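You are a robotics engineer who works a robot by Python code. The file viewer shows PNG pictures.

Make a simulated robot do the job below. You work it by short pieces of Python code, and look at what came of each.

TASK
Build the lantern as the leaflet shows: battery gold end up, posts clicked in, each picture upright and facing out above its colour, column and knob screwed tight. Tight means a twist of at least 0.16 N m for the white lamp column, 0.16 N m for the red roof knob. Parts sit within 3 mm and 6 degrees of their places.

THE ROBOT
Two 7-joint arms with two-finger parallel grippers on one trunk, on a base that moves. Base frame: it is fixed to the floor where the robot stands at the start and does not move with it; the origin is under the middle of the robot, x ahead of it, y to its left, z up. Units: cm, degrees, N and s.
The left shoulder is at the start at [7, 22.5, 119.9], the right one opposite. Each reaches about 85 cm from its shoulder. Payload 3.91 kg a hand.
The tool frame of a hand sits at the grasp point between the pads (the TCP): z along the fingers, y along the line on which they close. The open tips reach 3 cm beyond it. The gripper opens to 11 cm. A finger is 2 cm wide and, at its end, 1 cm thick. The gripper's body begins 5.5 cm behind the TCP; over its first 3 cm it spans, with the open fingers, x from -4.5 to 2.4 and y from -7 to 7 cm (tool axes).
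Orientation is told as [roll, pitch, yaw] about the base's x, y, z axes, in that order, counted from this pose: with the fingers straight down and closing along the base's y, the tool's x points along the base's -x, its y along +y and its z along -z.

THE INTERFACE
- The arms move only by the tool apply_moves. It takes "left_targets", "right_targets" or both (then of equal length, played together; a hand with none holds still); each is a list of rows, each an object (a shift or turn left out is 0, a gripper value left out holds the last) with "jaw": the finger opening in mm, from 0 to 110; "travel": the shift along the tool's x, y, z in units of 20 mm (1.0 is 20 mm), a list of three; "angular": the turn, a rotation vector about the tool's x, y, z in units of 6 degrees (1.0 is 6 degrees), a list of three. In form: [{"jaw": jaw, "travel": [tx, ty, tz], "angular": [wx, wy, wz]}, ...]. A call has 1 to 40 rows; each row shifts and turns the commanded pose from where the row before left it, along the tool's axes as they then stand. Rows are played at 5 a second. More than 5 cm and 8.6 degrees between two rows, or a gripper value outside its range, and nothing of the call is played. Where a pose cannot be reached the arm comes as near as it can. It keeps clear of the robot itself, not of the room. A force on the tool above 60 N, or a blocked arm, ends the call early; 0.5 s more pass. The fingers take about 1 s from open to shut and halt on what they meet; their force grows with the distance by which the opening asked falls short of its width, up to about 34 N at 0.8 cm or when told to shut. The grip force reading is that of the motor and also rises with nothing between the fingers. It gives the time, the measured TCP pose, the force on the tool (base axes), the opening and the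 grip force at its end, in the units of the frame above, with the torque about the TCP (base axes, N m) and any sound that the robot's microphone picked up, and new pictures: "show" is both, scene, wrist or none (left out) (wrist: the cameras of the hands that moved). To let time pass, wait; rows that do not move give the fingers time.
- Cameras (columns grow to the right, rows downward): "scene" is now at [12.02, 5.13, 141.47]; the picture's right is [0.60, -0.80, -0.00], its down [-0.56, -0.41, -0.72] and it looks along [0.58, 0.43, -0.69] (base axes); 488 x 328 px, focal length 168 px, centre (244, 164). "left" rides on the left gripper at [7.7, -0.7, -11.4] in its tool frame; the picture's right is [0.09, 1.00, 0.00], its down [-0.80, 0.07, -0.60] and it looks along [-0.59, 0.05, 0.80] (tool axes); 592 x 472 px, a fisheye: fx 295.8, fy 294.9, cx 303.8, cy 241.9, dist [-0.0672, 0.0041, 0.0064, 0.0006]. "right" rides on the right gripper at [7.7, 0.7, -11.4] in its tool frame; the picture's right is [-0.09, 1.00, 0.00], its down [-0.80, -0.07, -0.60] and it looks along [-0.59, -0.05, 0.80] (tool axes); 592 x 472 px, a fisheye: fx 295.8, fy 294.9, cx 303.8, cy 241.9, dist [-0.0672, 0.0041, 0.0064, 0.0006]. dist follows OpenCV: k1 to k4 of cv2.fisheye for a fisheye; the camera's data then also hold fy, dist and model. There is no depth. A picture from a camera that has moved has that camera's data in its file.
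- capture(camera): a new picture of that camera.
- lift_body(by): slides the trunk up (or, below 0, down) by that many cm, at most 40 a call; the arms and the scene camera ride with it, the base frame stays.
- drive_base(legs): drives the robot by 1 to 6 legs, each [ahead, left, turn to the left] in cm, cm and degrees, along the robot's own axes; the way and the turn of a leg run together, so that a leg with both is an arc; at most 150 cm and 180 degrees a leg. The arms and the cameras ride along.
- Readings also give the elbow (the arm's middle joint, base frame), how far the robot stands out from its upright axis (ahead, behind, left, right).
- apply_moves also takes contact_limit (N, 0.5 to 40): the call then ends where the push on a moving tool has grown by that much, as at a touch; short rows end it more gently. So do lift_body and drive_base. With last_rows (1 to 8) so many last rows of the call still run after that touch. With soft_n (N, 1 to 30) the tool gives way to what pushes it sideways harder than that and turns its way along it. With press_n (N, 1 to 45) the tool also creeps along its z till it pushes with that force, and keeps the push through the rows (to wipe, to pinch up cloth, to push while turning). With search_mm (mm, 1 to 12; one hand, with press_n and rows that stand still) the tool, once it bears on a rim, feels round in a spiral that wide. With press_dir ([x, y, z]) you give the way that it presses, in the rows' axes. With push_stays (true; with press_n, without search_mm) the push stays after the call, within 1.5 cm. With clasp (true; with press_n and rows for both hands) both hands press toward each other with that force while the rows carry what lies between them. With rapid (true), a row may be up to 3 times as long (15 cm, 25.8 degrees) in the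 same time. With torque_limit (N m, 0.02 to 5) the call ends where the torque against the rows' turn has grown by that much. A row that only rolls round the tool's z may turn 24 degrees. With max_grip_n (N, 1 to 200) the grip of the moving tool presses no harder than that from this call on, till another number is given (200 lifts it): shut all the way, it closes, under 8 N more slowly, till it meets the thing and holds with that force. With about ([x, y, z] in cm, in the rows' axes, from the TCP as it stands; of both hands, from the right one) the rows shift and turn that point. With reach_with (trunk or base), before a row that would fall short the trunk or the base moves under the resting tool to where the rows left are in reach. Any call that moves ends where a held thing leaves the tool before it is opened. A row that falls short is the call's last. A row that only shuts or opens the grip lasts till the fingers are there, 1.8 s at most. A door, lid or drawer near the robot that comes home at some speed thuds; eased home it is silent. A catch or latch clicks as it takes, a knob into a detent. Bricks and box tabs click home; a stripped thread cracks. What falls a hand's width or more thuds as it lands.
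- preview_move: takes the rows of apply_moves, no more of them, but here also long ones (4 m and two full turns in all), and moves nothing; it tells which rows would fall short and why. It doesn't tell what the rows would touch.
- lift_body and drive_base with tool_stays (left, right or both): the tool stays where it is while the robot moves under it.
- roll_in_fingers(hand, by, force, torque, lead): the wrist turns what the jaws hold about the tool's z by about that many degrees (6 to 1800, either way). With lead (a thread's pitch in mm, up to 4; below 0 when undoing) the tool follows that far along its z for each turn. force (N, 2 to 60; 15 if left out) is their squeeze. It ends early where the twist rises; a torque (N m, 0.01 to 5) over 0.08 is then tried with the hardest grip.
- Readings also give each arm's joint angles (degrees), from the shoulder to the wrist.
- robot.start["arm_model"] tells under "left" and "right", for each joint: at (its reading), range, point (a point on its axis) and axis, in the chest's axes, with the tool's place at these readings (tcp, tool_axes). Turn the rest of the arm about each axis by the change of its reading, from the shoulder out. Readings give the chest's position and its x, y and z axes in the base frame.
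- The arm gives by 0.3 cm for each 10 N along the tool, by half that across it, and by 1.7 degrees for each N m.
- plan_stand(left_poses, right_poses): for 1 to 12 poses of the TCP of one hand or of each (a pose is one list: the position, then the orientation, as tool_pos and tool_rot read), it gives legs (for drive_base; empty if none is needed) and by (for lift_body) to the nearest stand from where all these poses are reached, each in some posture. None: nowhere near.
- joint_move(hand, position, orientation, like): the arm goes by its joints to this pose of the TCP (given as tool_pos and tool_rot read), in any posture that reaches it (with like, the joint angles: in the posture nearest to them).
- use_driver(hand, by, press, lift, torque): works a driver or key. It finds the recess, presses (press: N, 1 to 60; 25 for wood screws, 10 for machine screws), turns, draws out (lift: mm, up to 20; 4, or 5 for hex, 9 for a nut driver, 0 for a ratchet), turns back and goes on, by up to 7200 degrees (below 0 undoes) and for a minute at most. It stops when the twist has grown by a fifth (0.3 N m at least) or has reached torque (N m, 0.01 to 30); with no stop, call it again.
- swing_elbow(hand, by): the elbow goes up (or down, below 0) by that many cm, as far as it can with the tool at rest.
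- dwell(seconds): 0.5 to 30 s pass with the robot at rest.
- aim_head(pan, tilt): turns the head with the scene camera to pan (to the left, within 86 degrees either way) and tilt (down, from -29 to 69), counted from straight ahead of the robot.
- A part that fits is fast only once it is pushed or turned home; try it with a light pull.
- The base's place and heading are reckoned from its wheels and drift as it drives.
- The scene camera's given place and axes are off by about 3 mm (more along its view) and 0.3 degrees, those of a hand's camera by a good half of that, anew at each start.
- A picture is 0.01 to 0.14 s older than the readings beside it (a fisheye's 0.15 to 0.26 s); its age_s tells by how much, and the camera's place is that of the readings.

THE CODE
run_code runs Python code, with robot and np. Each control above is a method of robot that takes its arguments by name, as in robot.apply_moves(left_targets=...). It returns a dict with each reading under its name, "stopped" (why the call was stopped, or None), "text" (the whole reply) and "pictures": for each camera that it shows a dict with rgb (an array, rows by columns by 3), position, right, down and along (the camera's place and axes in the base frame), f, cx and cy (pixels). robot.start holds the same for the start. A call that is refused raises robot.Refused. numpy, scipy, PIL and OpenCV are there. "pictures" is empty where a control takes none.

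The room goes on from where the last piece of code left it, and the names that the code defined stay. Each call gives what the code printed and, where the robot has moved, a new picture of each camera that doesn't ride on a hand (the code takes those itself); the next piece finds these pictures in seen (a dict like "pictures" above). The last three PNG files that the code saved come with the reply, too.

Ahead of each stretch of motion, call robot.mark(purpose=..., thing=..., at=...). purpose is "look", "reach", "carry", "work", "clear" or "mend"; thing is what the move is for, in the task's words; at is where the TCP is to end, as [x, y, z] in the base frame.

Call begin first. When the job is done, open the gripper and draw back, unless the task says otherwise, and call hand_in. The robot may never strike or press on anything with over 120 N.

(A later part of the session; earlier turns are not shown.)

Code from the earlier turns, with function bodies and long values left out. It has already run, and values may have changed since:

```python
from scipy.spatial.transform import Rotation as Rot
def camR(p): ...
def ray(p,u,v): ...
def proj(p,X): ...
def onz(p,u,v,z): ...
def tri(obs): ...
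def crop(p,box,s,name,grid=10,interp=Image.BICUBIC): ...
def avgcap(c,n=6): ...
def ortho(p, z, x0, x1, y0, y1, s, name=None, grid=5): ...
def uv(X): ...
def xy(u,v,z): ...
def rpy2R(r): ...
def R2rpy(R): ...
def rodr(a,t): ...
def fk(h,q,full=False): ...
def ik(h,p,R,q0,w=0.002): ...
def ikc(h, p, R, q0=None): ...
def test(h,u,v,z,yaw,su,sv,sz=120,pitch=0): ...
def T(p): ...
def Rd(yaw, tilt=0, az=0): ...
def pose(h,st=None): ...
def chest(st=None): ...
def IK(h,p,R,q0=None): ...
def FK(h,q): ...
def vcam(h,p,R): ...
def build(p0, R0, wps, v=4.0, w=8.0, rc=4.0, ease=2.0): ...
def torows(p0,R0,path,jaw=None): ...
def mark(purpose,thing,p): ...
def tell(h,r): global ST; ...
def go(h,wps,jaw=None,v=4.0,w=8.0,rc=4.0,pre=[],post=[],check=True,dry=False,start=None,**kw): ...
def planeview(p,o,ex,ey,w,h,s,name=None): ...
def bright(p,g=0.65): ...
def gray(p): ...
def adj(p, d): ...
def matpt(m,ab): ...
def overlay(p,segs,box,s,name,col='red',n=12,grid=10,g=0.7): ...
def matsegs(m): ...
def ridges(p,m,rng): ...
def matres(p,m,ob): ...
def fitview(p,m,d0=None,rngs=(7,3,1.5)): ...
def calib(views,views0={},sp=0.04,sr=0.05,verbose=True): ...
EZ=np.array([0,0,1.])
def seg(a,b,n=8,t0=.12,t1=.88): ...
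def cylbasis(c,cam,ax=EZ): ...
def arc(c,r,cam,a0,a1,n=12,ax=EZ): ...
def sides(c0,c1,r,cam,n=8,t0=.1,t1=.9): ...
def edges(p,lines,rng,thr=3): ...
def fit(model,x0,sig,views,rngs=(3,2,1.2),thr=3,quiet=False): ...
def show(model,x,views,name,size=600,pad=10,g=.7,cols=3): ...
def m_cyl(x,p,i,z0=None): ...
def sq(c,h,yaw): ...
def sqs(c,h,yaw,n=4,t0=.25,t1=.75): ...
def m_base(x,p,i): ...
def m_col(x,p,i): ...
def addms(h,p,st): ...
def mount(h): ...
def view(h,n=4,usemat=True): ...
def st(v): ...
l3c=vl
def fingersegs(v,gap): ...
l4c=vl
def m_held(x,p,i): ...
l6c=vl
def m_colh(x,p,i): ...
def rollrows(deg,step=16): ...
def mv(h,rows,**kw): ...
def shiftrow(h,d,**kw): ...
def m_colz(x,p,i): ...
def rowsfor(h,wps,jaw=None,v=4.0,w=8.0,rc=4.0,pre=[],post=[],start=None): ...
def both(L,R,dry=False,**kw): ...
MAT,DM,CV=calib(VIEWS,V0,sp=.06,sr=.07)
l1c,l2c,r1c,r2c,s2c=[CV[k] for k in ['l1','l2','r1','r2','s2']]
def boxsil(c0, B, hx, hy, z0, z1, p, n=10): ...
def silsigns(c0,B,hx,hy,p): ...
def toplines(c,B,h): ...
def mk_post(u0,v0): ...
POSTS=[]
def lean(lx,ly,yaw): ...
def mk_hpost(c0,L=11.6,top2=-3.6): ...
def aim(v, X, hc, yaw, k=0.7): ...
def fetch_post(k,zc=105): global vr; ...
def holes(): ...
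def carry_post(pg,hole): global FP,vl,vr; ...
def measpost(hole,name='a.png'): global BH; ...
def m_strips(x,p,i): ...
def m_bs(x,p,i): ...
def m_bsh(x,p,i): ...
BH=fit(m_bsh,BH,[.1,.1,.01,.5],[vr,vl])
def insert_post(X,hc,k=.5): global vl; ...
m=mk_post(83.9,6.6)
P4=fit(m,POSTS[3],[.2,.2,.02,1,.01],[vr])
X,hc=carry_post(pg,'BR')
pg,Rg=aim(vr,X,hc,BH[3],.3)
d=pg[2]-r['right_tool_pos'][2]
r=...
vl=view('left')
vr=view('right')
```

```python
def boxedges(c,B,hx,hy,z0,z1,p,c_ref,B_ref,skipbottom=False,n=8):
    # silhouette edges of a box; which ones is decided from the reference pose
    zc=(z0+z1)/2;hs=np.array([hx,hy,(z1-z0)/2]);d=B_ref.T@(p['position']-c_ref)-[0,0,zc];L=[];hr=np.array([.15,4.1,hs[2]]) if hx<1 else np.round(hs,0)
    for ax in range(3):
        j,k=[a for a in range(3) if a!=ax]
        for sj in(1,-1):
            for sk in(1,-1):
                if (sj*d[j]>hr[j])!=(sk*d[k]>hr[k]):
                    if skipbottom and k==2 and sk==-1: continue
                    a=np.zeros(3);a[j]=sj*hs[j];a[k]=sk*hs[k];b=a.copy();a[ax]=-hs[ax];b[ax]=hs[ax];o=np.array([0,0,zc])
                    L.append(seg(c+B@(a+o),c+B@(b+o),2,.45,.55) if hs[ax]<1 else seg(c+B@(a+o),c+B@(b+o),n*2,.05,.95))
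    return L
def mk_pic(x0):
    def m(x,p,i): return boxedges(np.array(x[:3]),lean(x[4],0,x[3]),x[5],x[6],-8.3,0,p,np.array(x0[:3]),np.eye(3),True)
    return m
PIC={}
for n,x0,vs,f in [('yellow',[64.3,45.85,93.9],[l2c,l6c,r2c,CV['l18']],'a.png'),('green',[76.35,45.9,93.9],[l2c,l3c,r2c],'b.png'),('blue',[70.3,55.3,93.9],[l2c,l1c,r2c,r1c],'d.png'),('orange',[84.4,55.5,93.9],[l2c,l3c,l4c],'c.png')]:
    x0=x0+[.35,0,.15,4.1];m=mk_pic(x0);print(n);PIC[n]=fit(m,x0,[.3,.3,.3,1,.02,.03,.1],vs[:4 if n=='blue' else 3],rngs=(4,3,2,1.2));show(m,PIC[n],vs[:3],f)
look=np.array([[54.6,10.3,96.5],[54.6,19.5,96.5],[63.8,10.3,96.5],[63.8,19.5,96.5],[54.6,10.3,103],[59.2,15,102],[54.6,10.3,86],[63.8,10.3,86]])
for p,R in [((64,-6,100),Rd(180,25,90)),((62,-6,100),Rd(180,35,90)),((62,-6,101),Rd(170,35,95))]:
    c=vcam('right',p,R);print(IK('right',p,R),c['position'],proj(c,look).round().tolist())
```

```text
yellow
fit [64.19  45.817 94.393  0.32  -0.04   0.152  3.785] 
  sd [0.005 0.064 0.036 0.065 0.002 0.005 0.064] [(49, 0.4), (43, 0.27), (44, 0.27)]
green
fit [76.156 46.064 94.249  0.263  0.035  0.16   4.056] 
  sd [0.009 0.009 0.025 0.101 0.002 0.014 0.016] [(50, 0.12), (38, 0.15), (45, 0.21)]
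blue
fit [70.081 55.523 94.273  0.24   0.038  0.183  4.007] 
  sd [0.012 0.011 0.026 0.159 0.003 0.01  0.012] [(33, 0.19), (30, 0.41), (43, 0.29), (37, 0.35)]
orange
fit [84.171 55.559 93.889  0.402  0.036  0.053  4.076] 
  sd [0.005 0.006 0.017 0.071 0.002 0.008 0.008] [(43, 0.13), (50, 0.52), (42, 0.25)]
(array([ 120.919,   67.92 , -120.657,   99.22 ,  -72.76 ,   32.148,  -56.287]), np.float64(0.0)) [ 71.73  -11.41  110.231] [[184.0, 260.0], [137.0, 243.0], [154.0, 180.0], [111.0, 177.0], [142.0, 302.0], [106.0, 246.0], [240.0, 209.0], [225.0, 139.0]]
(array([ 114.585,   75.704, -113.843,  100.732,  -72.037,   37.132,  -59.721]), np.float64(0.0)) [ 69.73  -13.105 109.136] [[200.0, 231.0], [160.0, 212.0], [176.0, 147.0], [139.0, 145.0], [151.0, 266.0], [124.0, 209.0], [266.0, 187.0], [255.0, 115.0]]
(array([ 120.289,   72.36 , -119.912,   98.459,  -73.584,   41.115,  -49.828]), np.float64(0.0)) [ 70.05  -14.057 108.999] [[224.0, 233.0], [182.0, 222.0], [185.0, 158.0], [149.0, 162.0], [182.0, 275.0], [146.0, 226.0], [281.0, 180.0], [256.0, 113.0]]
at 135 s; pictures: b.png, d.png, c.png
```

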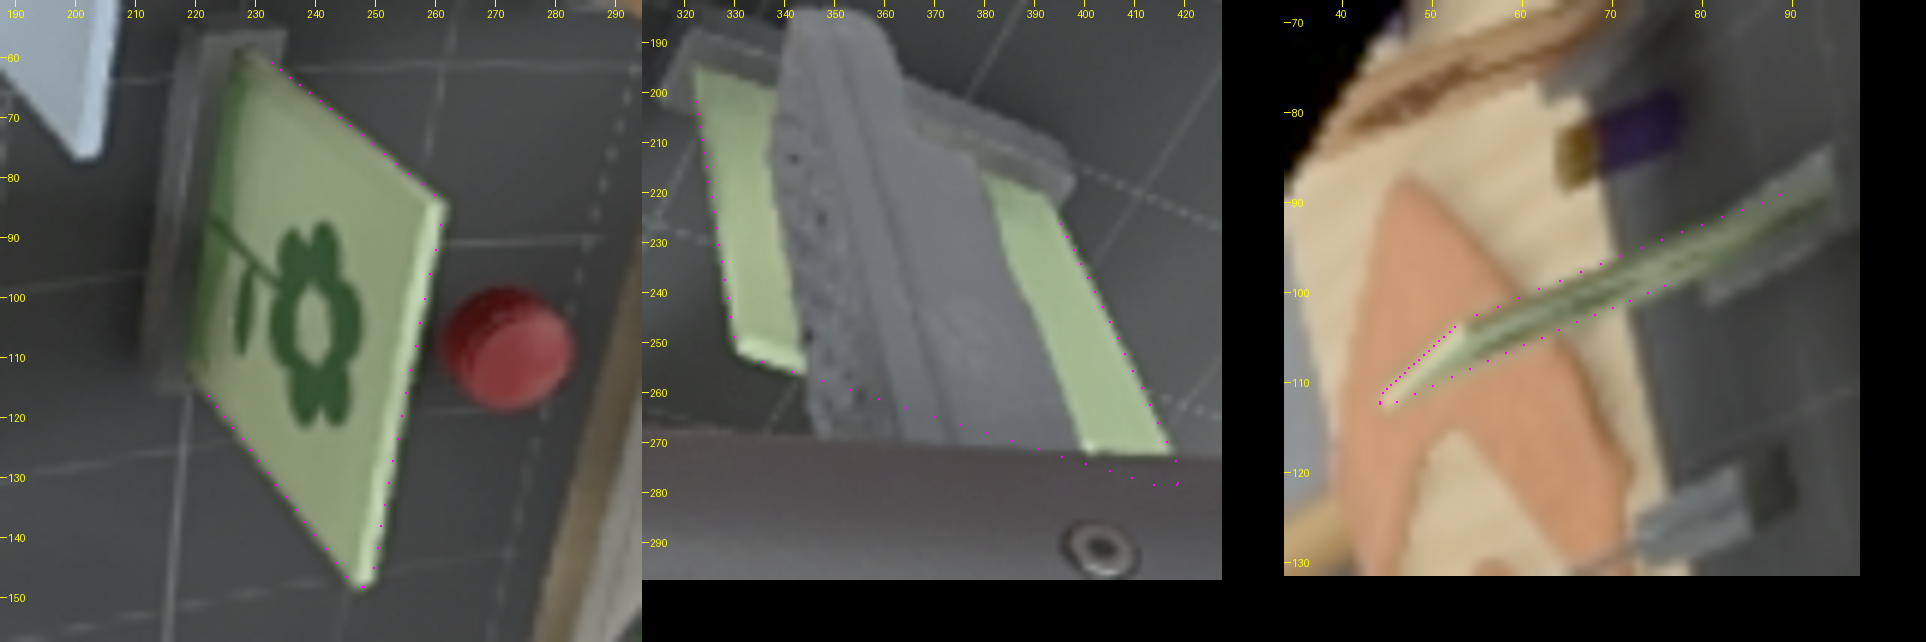

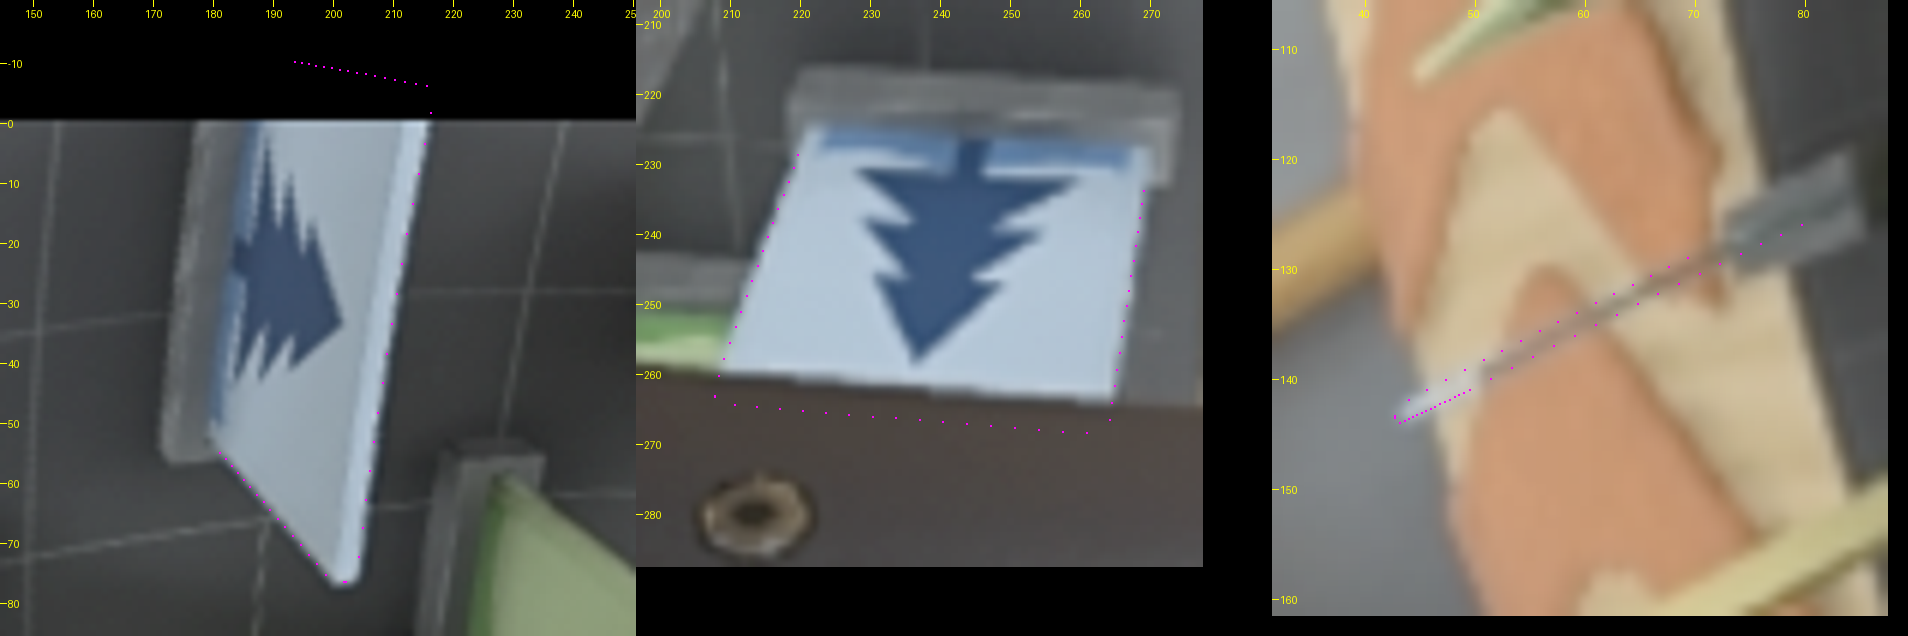

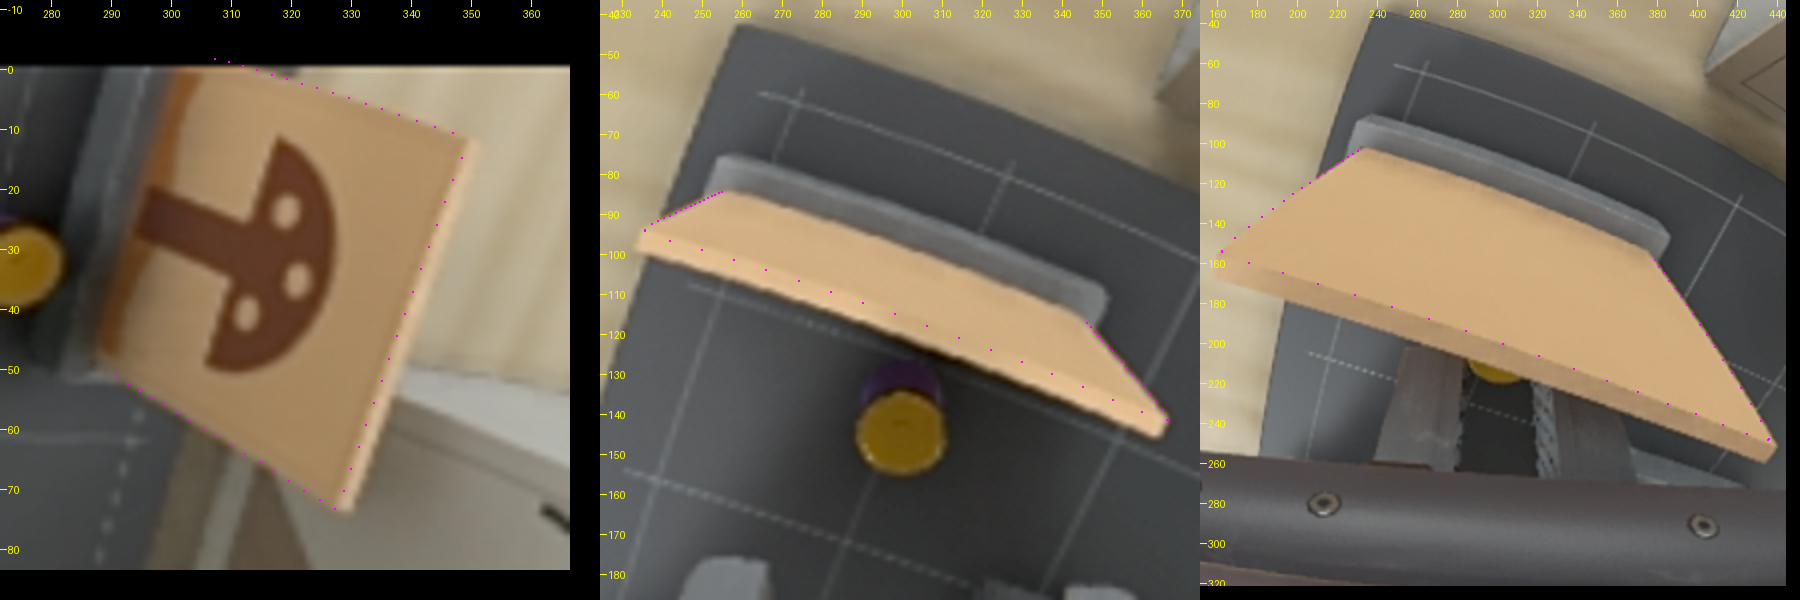

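```python
for n,x0,vs,f in [('yellow',[64.2,46.05,94.25,.33,-.038],[l2c,l6c,r2c,CV['l18']],'a.png'),('green',[76.16,46.06,94.25,.33,.037],[l2c,l3c,r2c],'d.png'),('blue',[70.08,55.52,94.25,.33,.037],[l2c,l1c,r2c,r1c],'d.png'),('orange',[84.15,55.6,94.25,.33,.037],[l2c,l3c,l4c],'d.png')]:
    x0=x0+[.15,4.05];m=mk_pic(x0);print(n);PIC[n]=fit(m,x0,[.3,.3,.05,1,.01,.01,.02],vs[:4 if n=='blue' else 3],rngs=(2,1.2))
def pickpos(x): return np.array([x[0]-x[4]*9.7,x[1],94.75])
pg=pickpos(PIC['yellow']);print(pg)
p,R=pose('right')
R_=rowsfor('right',[((p[0],p[1],103),Rd(180),2.5),((62,-6,100),Rd(180,35,90))],jaw=36,v=[3,4],pre=[{'jaw':36}])
L=rowsfor('left',[((pg[0],pg[1],101),Rd(270.33),2.5),(pg,Rd(270.33))],jaw=26,v=[3,1.6],pre=[{}]*3,post=[{},{}],start=st(vl))
mark('reach','yellow picture',pg)
r=both(L,R_)
vl=view('left');vr=view('right')
m=mk_pic(PIC['yellow']);x=fit(m,PIC['yellow'],[.3,.3,.05,1,.01,.01,.02],[vl,vr,l2c]);show(m,x,[vl,vr],'a.png',size=800);print(pickpos(x)-vl['tcp'])
BH=fit(m_bs,BH,[.1,.1,.01,.5],[vr]);crop(bright(vr),(80,90,320,280),5,'b.png')
```

```text
yellow
fit [64.194 46.034 94.324  0.3   -0.04   0.152  4.036] 
  sd [0.005 0.028 0.032 0.061 0.002 0.004 0.02 ] [(47, 0.41), (40, 0.26), (40, 0.51)]
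green
fit [76.159 46.062 94.254  0.277  0.036  0.154  4.059] 
  sd [0.008 0.008 0.019 0.099 0.002 0.008 0.01 ] [(50, 0.13), (39, 0.15), (45, 0.18)]
blue
fit [70.095 55.521 94.276  0.175  0.041  0.164  4.024] 
  sd [0.011 0.011 0.023 0.158 0.003 0.007 0.01 ] [(33, 0.19), (30, 0.35), (44, 0.38), (37, 0.26)]
orange
fit [84.104 55.579 94.197  0.392  0.035  0.166  4.024] 
  sd [0.005 0.006 0.012 0.062 0.002 0.005 0.007] [(41, 0.23), (52, 0.59), (52, 0.23)]
[64.581 46.034 94.75 ]
15 rows; preview: every row is in reach
t 139.0 left pos [64.421 46.047 94.81 ] rpy [  0.    0.  -89.6] F [-0.359  0.609 -0.4  ] M [-0.039, 0.01, 0.02] gap 2.59 grip 0.1 
  q [118.2, 43.0, -124.1, 106.4, -70.7, 15.3, 60.4] stopped None {'left_mean force': [-0.03, 0.09, -0.07], 'right_mean force': [0.31, -0.18, 0.1], "left joints allow a turn about the tool's z of": [240.0, -110.0], "right joints allow a turn about the tool's z of": [230.0, -110.0], 'stops so far': 1}
t 139.0 right pos [ 61.979  -6.01  100.11 ] rpy [-34.9   0.  179.9] F [ 0.212 -0.778  0.1  ] M [0.0, 0.0, 0.02] gap 3.63 grip 0.0 
  q [126.3, 75.2, -126.9, 102.6, -68.3, 38.9, -57.6] stopped None {'left_mean force': [-0.03, 0.09, -0.07], 'right_mean force': [0.31, -0.18, 0.1], "left joints allow a turn about the tool's z of": [240.0, -110.0], "right joints allow a turn about the tool's z of": [230.0, -110.0], 'stops so far': 1}
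view left 116 e [-0.015  0.08   0.141 -0.058 -0.017 -0.001] tcp [64.551 45.879 94.902] rpy [  0.031  -0.046 -89.578]
view right 134 e [ 0.019 -0.043  0.001  0.051  0.057  0.008] tcp [ 61.987  -6.064 100.015] rpy [-34.9     0.063 179.903]
fit [64.212 45.986 94.223  0.512 -0.039  0.137  4.034] 
  sd [0.008 0.051 0.04  0.12  0.002 0.008 0.02 ] [(33, 0.48), (38, 0.69), (41, 0.26)]
[ 0.034  0.107 -0.152]
fit [59.268 14.941 85.651 -0.008] 
  sd [0.013 0.019 0.01  0.149] [(56, 0.18)]
at 139 s; pictures: scene, a.png, b.png
```

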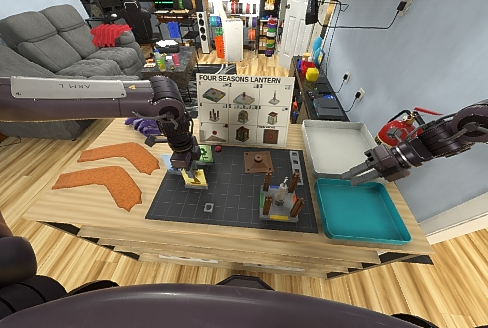

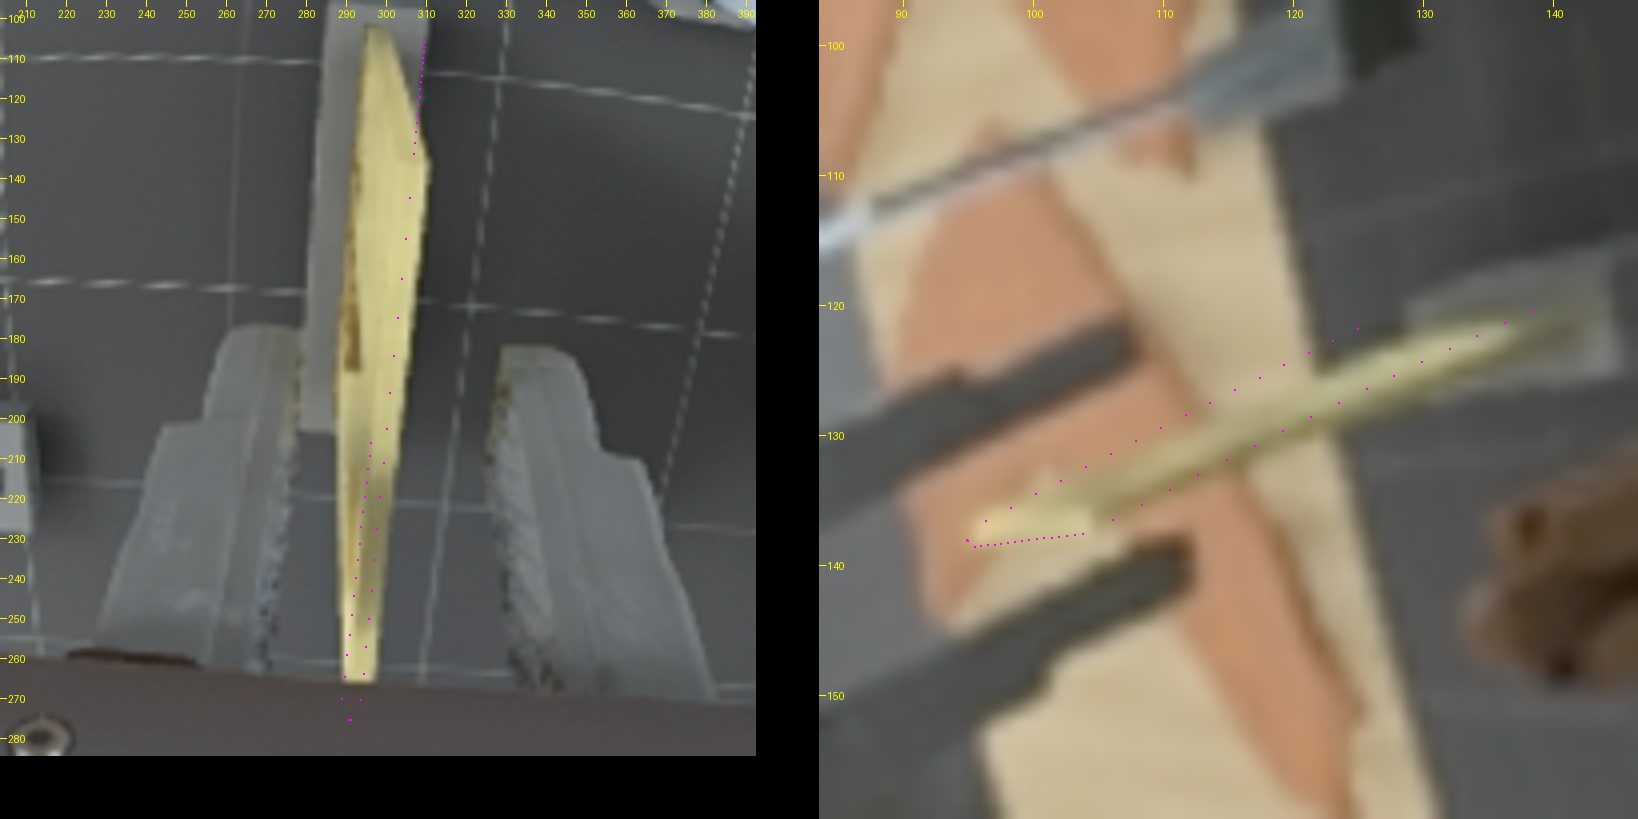

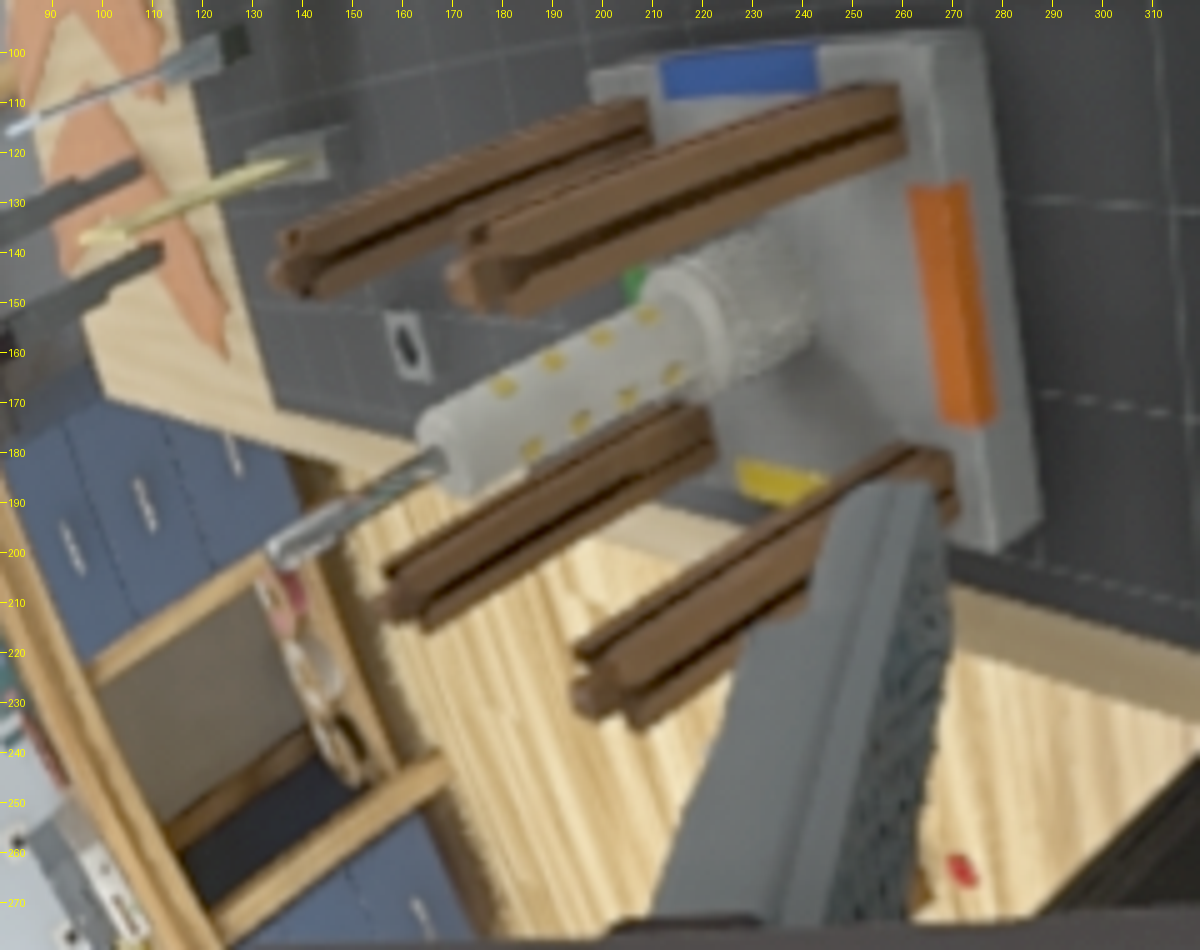

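```python
print(onz(vl,297.5,102,84.9),onz(vl,285,100,84.9),onz(vl,310,100,84.9),onz(vl,293.3,262,94.25))
x0=[64.27,46.0,94.25,.33,.037,.15,4.05];m=mk_pic(x0);x=fit(m,x0,[.3,.3,.05,1,.01,.01,.02],[vl,vr,l2c,l6c]);show(m,x,[vl,vr,l2c,l6c],'a.png',size=600,cols=2);print(pickpos(x)-vl['tcp'])
```

```text
[63.753 50.011 84.9  ] [62.839 50.095 84.9  ] [64.634 50.256 84.9  ] [64.294 43.009 94.25 ]
fit [64.202 46.005 94.176  0.194  0.04   0.159  4.079] 
  sd [0.004 0.016 0.034 0.065 0.001 0.005 0.012] [(21, 0.52), (34, 0.28), (50, 0.36), (48, 0.1)]
[-0.741  0.126 -0.152]
at 139 s; pictures: a.png
```

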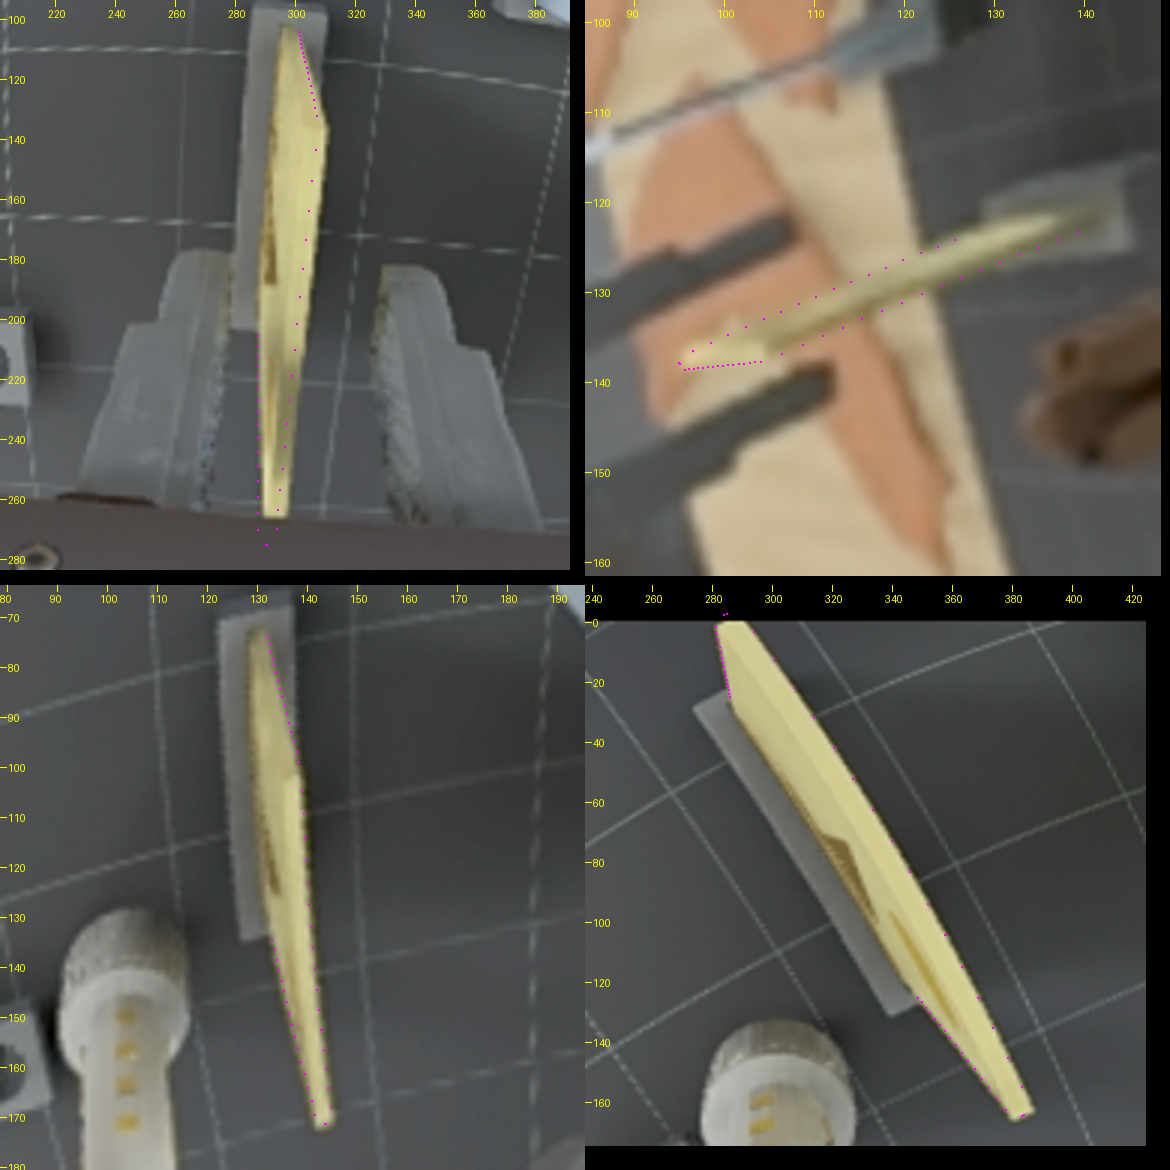

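```python
PIC['yellow']=x
pg=np.array([63.79,46.0,94.75]);Rg=Rd(270.33)
mark('reach','yellow picture',pg)
r=go('left',[(pg,Rg)],v=1,start=(np.array([64.47,45.93,94.87]),vl['R']),post=[{'jaw':0}],check=False)
assert .15<r['left_finger_gap']<.5
SIDE={'yellow':180,'green':90,'blue':0,'orange':270}
def slot(n):
    a=np.radians(SIDE[n]+BH[3]);return np.array([BH[0]+4.6*np.cos(a),BH[1]+4.6*np.sin(a),96.15])
s=slot('yellow');Rs=Rd(270+BH[3])
mark('carry','yellow picture',(s[0],s[1],108.9))
r=go('left',[((pg[0],pg[1],104),Rg,6),((s[0],s[1]+7,111.3),Rs,4),((s[0],s[1],111),Rs,2),((s[0],s[1],108.9),Rs)],v=[2.5,4.2,3,1.2],start=(pg,Rg),post=[{},{}])
vl=view('left');vr=view('right')
crop(bright(vl),(220,50,420,280),5,'a.png');crop(bright(vr),(80,130,260,290),6,'b.png')
```

```text
t 140.5 left pos [63.801 46.083 94.62 ] rpy [ -0.1   0.  -90. ] F [-0.215  0.366  0.1  ] M [0.0, 0.0, 0.01] gap 0.23 grip 33.6 
  q [119.0, 43.5, -125.3, 108.2, -69.8, 14.9, 61.0] stopped None {"left joints allow a turn about the tool's z of": [240.0, -110.0], 'stops so far': 1}
18 rows; preview: every row is in reach
t 144.2 left pos [ 54.716  14.75  108.72 ] rpy [ -0.1   0.  -90. ] F [ 0.391  0.312 -0.9  ] M [-0.005, 0.022, 0.01] gap 0.23 grip 34.3 
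  q [133.2, -2.4, -103.8, 95.9, -68.8, 41.0, 100.8] stopped None {'left_mean force': [-0.06, 0.39, 0.09], 'right_mean force': [0.02, -0.16, -0.17], "left joints allow a turn about the tool's z of": [230.0, -70.0], 'stops so far': 1}
view left 129 e [ 0.064 -0.033  0.043 -0.01   0.067 -0.002] tcp [ 54.763  14.92  108.788] rpy [  0.024   0.06  -89.999]
view right 139 e [ 0.036 -0.045  0.03   0.004  0.118 -0.013] tcp [ 61.999  -6.002 100.015] rpy [-34.9     0.063 179.927]
at 144 s; pictures: scene, a.png, b.png
```

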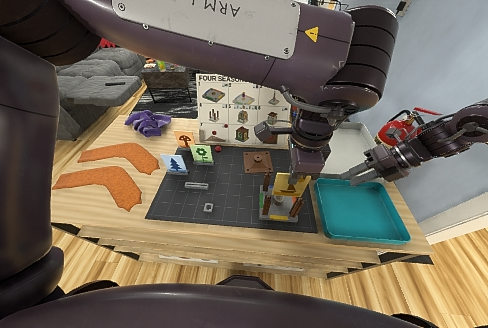

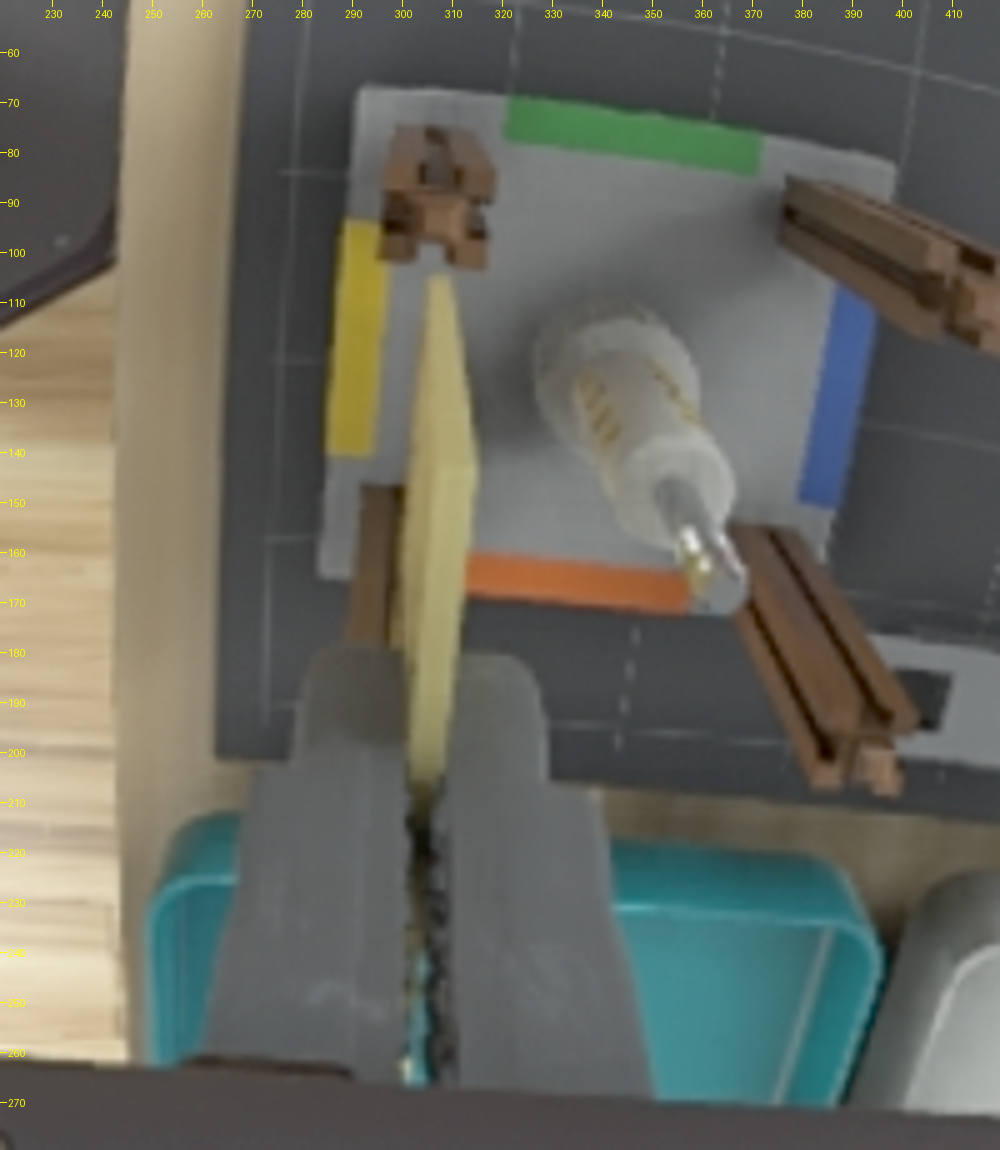

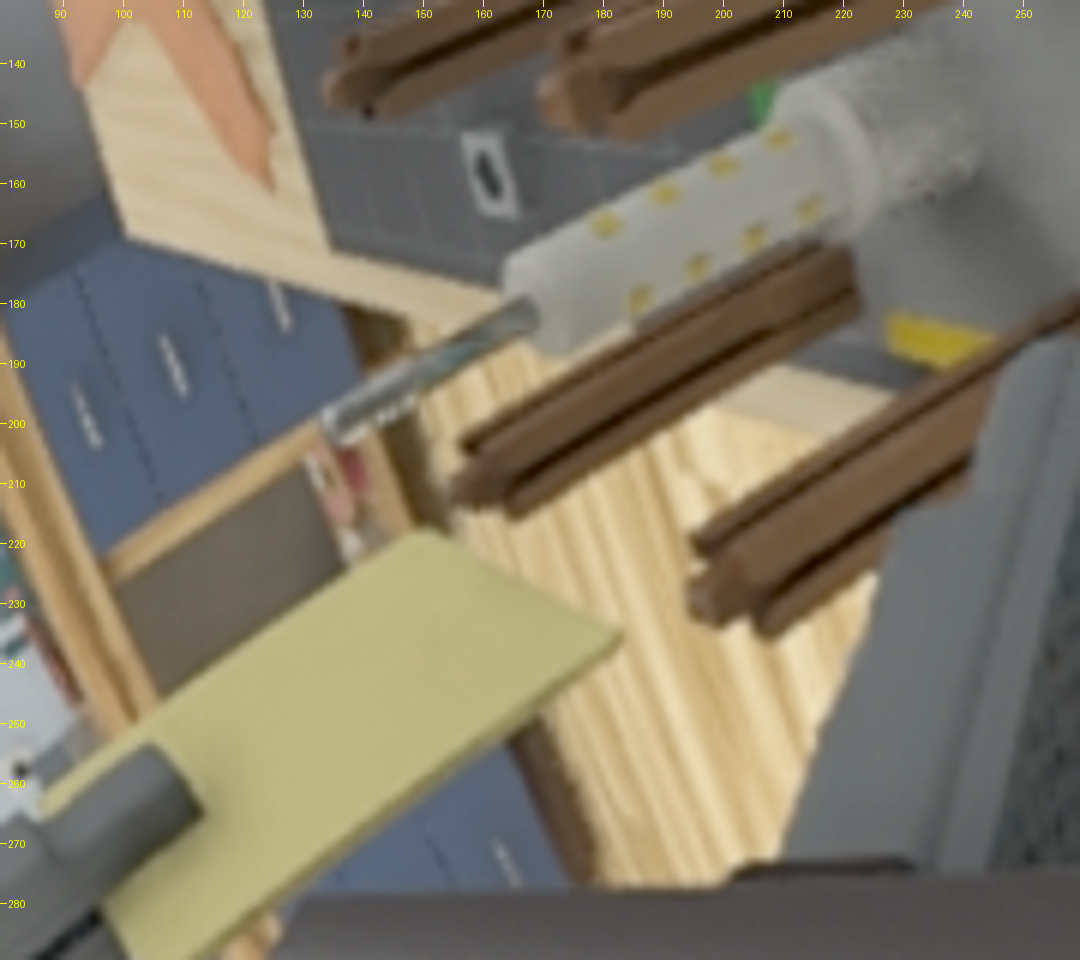

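```python
def m_posts(x,p,i):
    L=[];B=rodr(EZ,np.radians(x[3]))
    for c,c0 in zip(sq(x[:3],4.6,x[3]),sq([59.27,14.94,96.15],4.6,0)):
        L+=[seg(c+B@[a*.9,b*.9,-.4],c+B@[a*.9,b*.9,-6],8) for a,b in silsigns(c0,np.eye(3),.9,.9,p)]+toplines(c,B,.9)
    return L
def picframe(x,v):
    # x: bottom centre in tool axes (3), small turn in tool axes (3), height, half width
    B=v['R']@Rot.from_rotvec(x[3:6]).as_matrix()@np.array([[0,1,0],[1,0,0],[0,0,-1.]])  # columns: normal, width, up
    return v['tcp']+v['R']@x[:3],B
def mk_hpic(x0,v):
    c0,B0=picframe(np.array(x0,float),v)
    def m(x,p,i):
        c,B=picframe(x,v);L=boxedges(c,B,.15,x[7],0,x[6],p,c0,B0)
        if i==0:
            P=lambda a,b,z:c+B@[a,b,z]
            L=[seg(P(s*.15,x[7],0),P(s*.15,x[7],x[6]),10) for s in(1,)]+[seg(P(.15,x[7],x[6]),P(.15,1.2,x[6]),10),seg(P(-.15,x[7],0),P(-.15,-3,0),12),seg(P(-.15,x[7],0),P(.15,x[7],0),3,.35,.65),seg(P(-.15,x[7],x[6]),P(.15,x[7],x[6]),3,.3,.7)]
        return L
    return m
HP0=np.array([0,0,10.7,0,0,0,10.3,4.05]);HPS=np.array([.3,.1,.3,.01,.02,.005,.2,.03])
def measpic(n):
    global BH,PT
    m=mk_hpic(HP0,vl);x=fit(m,HP0,HPS,[vl,vr],rngs=(4,3,2,1.2));show(m,x,[vl,vr],'a.png',size=800)
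    b=fit(m_bs,BH,[.1,.1,.01,.5],[vl,vr])
    PT=fit(m_posts,[b[0],b[1],96.15,b[3]],[.1,.1,.1,.3],[vl,vr],rngs=(2,1.2));show(m_posts,PT,[vl,vr],'b.png',size=800)
    BH=np.array([(b[0]+PT[0])/2,(b[1]+PT[1])/2,85.66,(b[3]+PT[3])/2])
    c,B=picframe(x,vl);print('slot-bottom',slot(n)-c,'axes',B.T.round(4).tolist())
    return x
HP=measpic('yellow')
```

```text
fit [-0.042  0.011 10.68   0.001 -0.004 -0.009 10.219  3.947] 
  sd [0.023 0.012 0.018 0.001 0.002 0.003 0.025 0.017] [(37, 0.32), (57, 0.33)]
fit [59.261 14.933 85.657  0.109] 
  sd [0.007 0.008 0.008 0.085] [(64, 0.16), (58, 0.17)]
fit [59.267 14.934 96.092  0.112] 
  sd [0.004 0.006 0.01  0.041] [(126, 0.26), (112, 0.55)]
slot-bottom [-0.115  0.035 -1.958] axes [[1.0, 0.0086, -0.0008], [-0.0086, 1.0, -0.0025], [0.0008, 0.0025, 1.0]]
at 144 s; pictures: a.png, b.png
```

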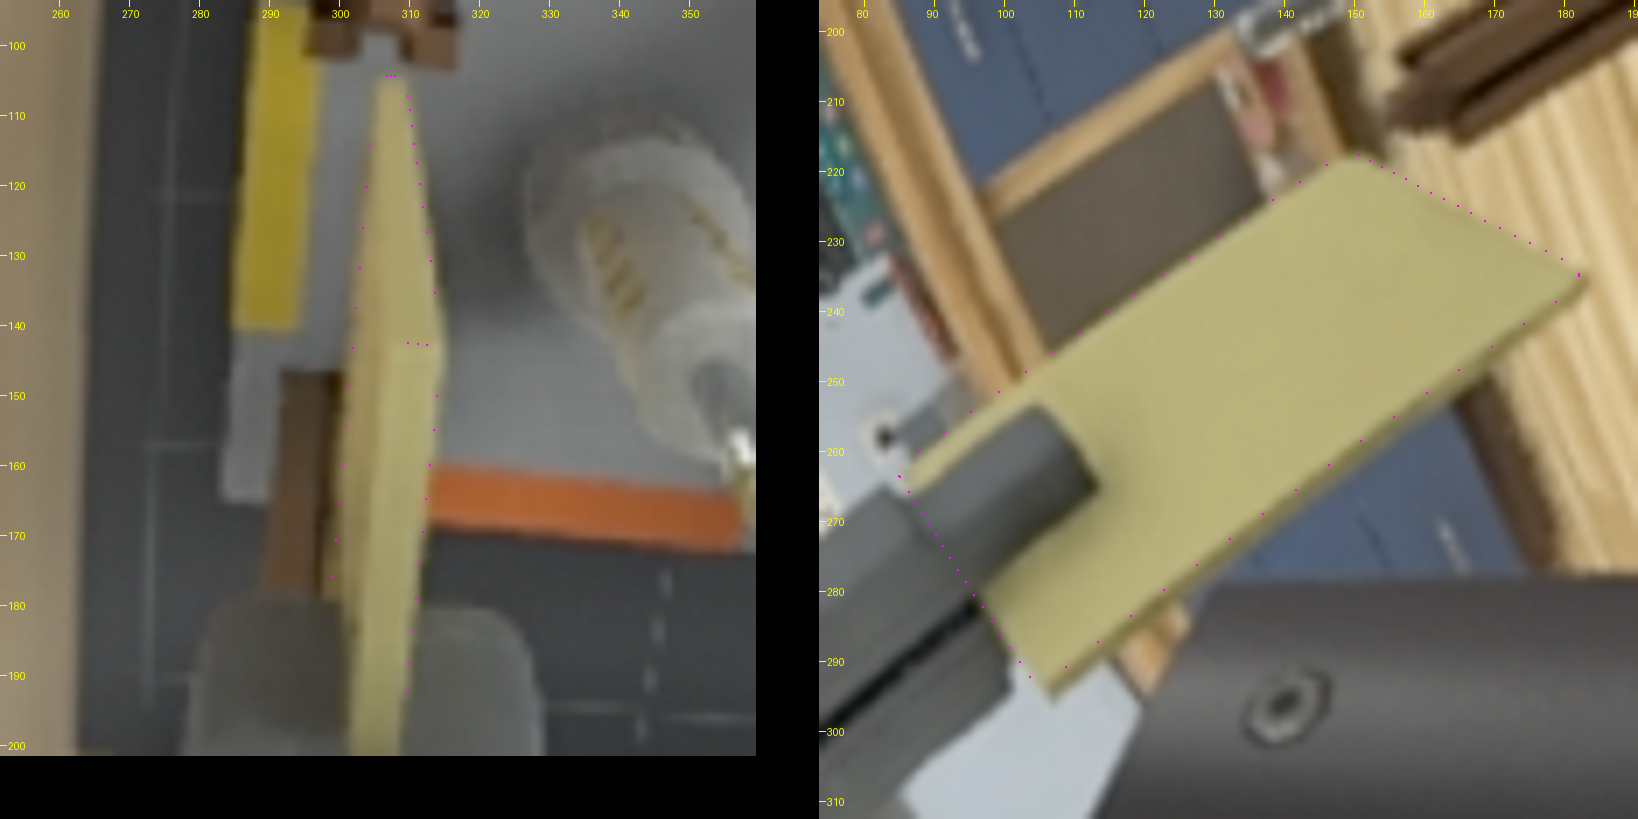

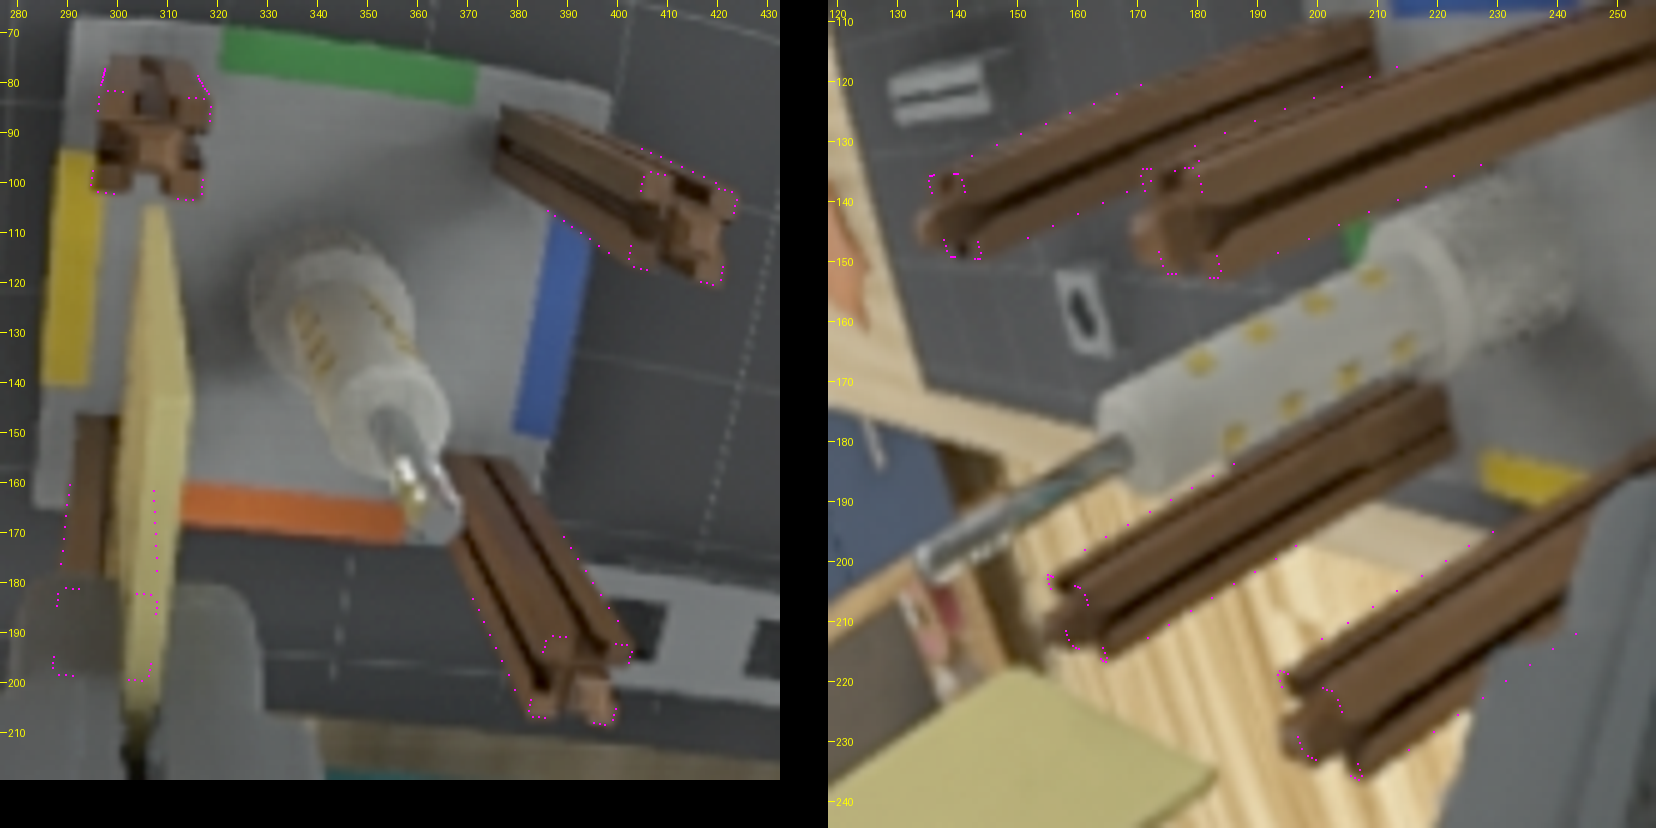

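```python
def mk_hpic(x0,v):
    c0,B0=picframe(np.array(x0,float),v)
    def m(x,p,i):
        c,B=picframe(x,v);P=lambda a,b,z:c+B@[a,b,z];w=x[7];h=x[6]
        if i==0:
            return [seg(P(.15,w,0),P(.15,w,h),10),seg(P(.15,w,h),P(.15,1.2,h),10),seg(P(-.15,w,0),P(-.15,-3,0),12),seg(P(-.15,w,0),P(.15,w,0),4,.35,.65),seg(P(-.15,w,h),P(.15,w,h),4,.3,.7)]
        s=.15*np.sign((p['position']-c0)@B0[:,0])
        return [seg(P(s,-w,0),P(s,w,0),14,.08,.92),seg(P(s,w,0),P(s,w,7),14,.08,.95),seg(P(s,-w,0),P(s,-w,h),14,.08,.95)]
    return m
HPS=np.array([.3,.1,.3,.01,.02,.002,.1,.03]);HP0=np.array([0,0,10.7,0,0,0,10.25,4.05])
HP=measpic('yellow')
```

```text
fit [-0.218 -0.018 10.712  0.002 -0.003  0.001 10.167  4.097] 
  sd [0.019 0.01  0.018 0.001 0.003 0.002 0.091 0.015] [(39, 0.24), (42, 0.26)]
fit [59.261 14.932 85.663  0.112] 
  sd [0.007 0.008 0.008 0.084] [(64, 0.14), (58, 0.16)]
fit [59.267 14.934 96.092  0.112] 
  sd [0.004 0.006 0.01  0.041] [(126, 0.26), (112, 0.55)]
slot-bottom [-0.086  0.211 -1.925] axes [[1.0, -0.0014, -0.0011], [0.0014, 1.0, -0.0024], [0.0011, 0.0024, 1.0]]
at 144 s; pictures: a.png, b.png
```

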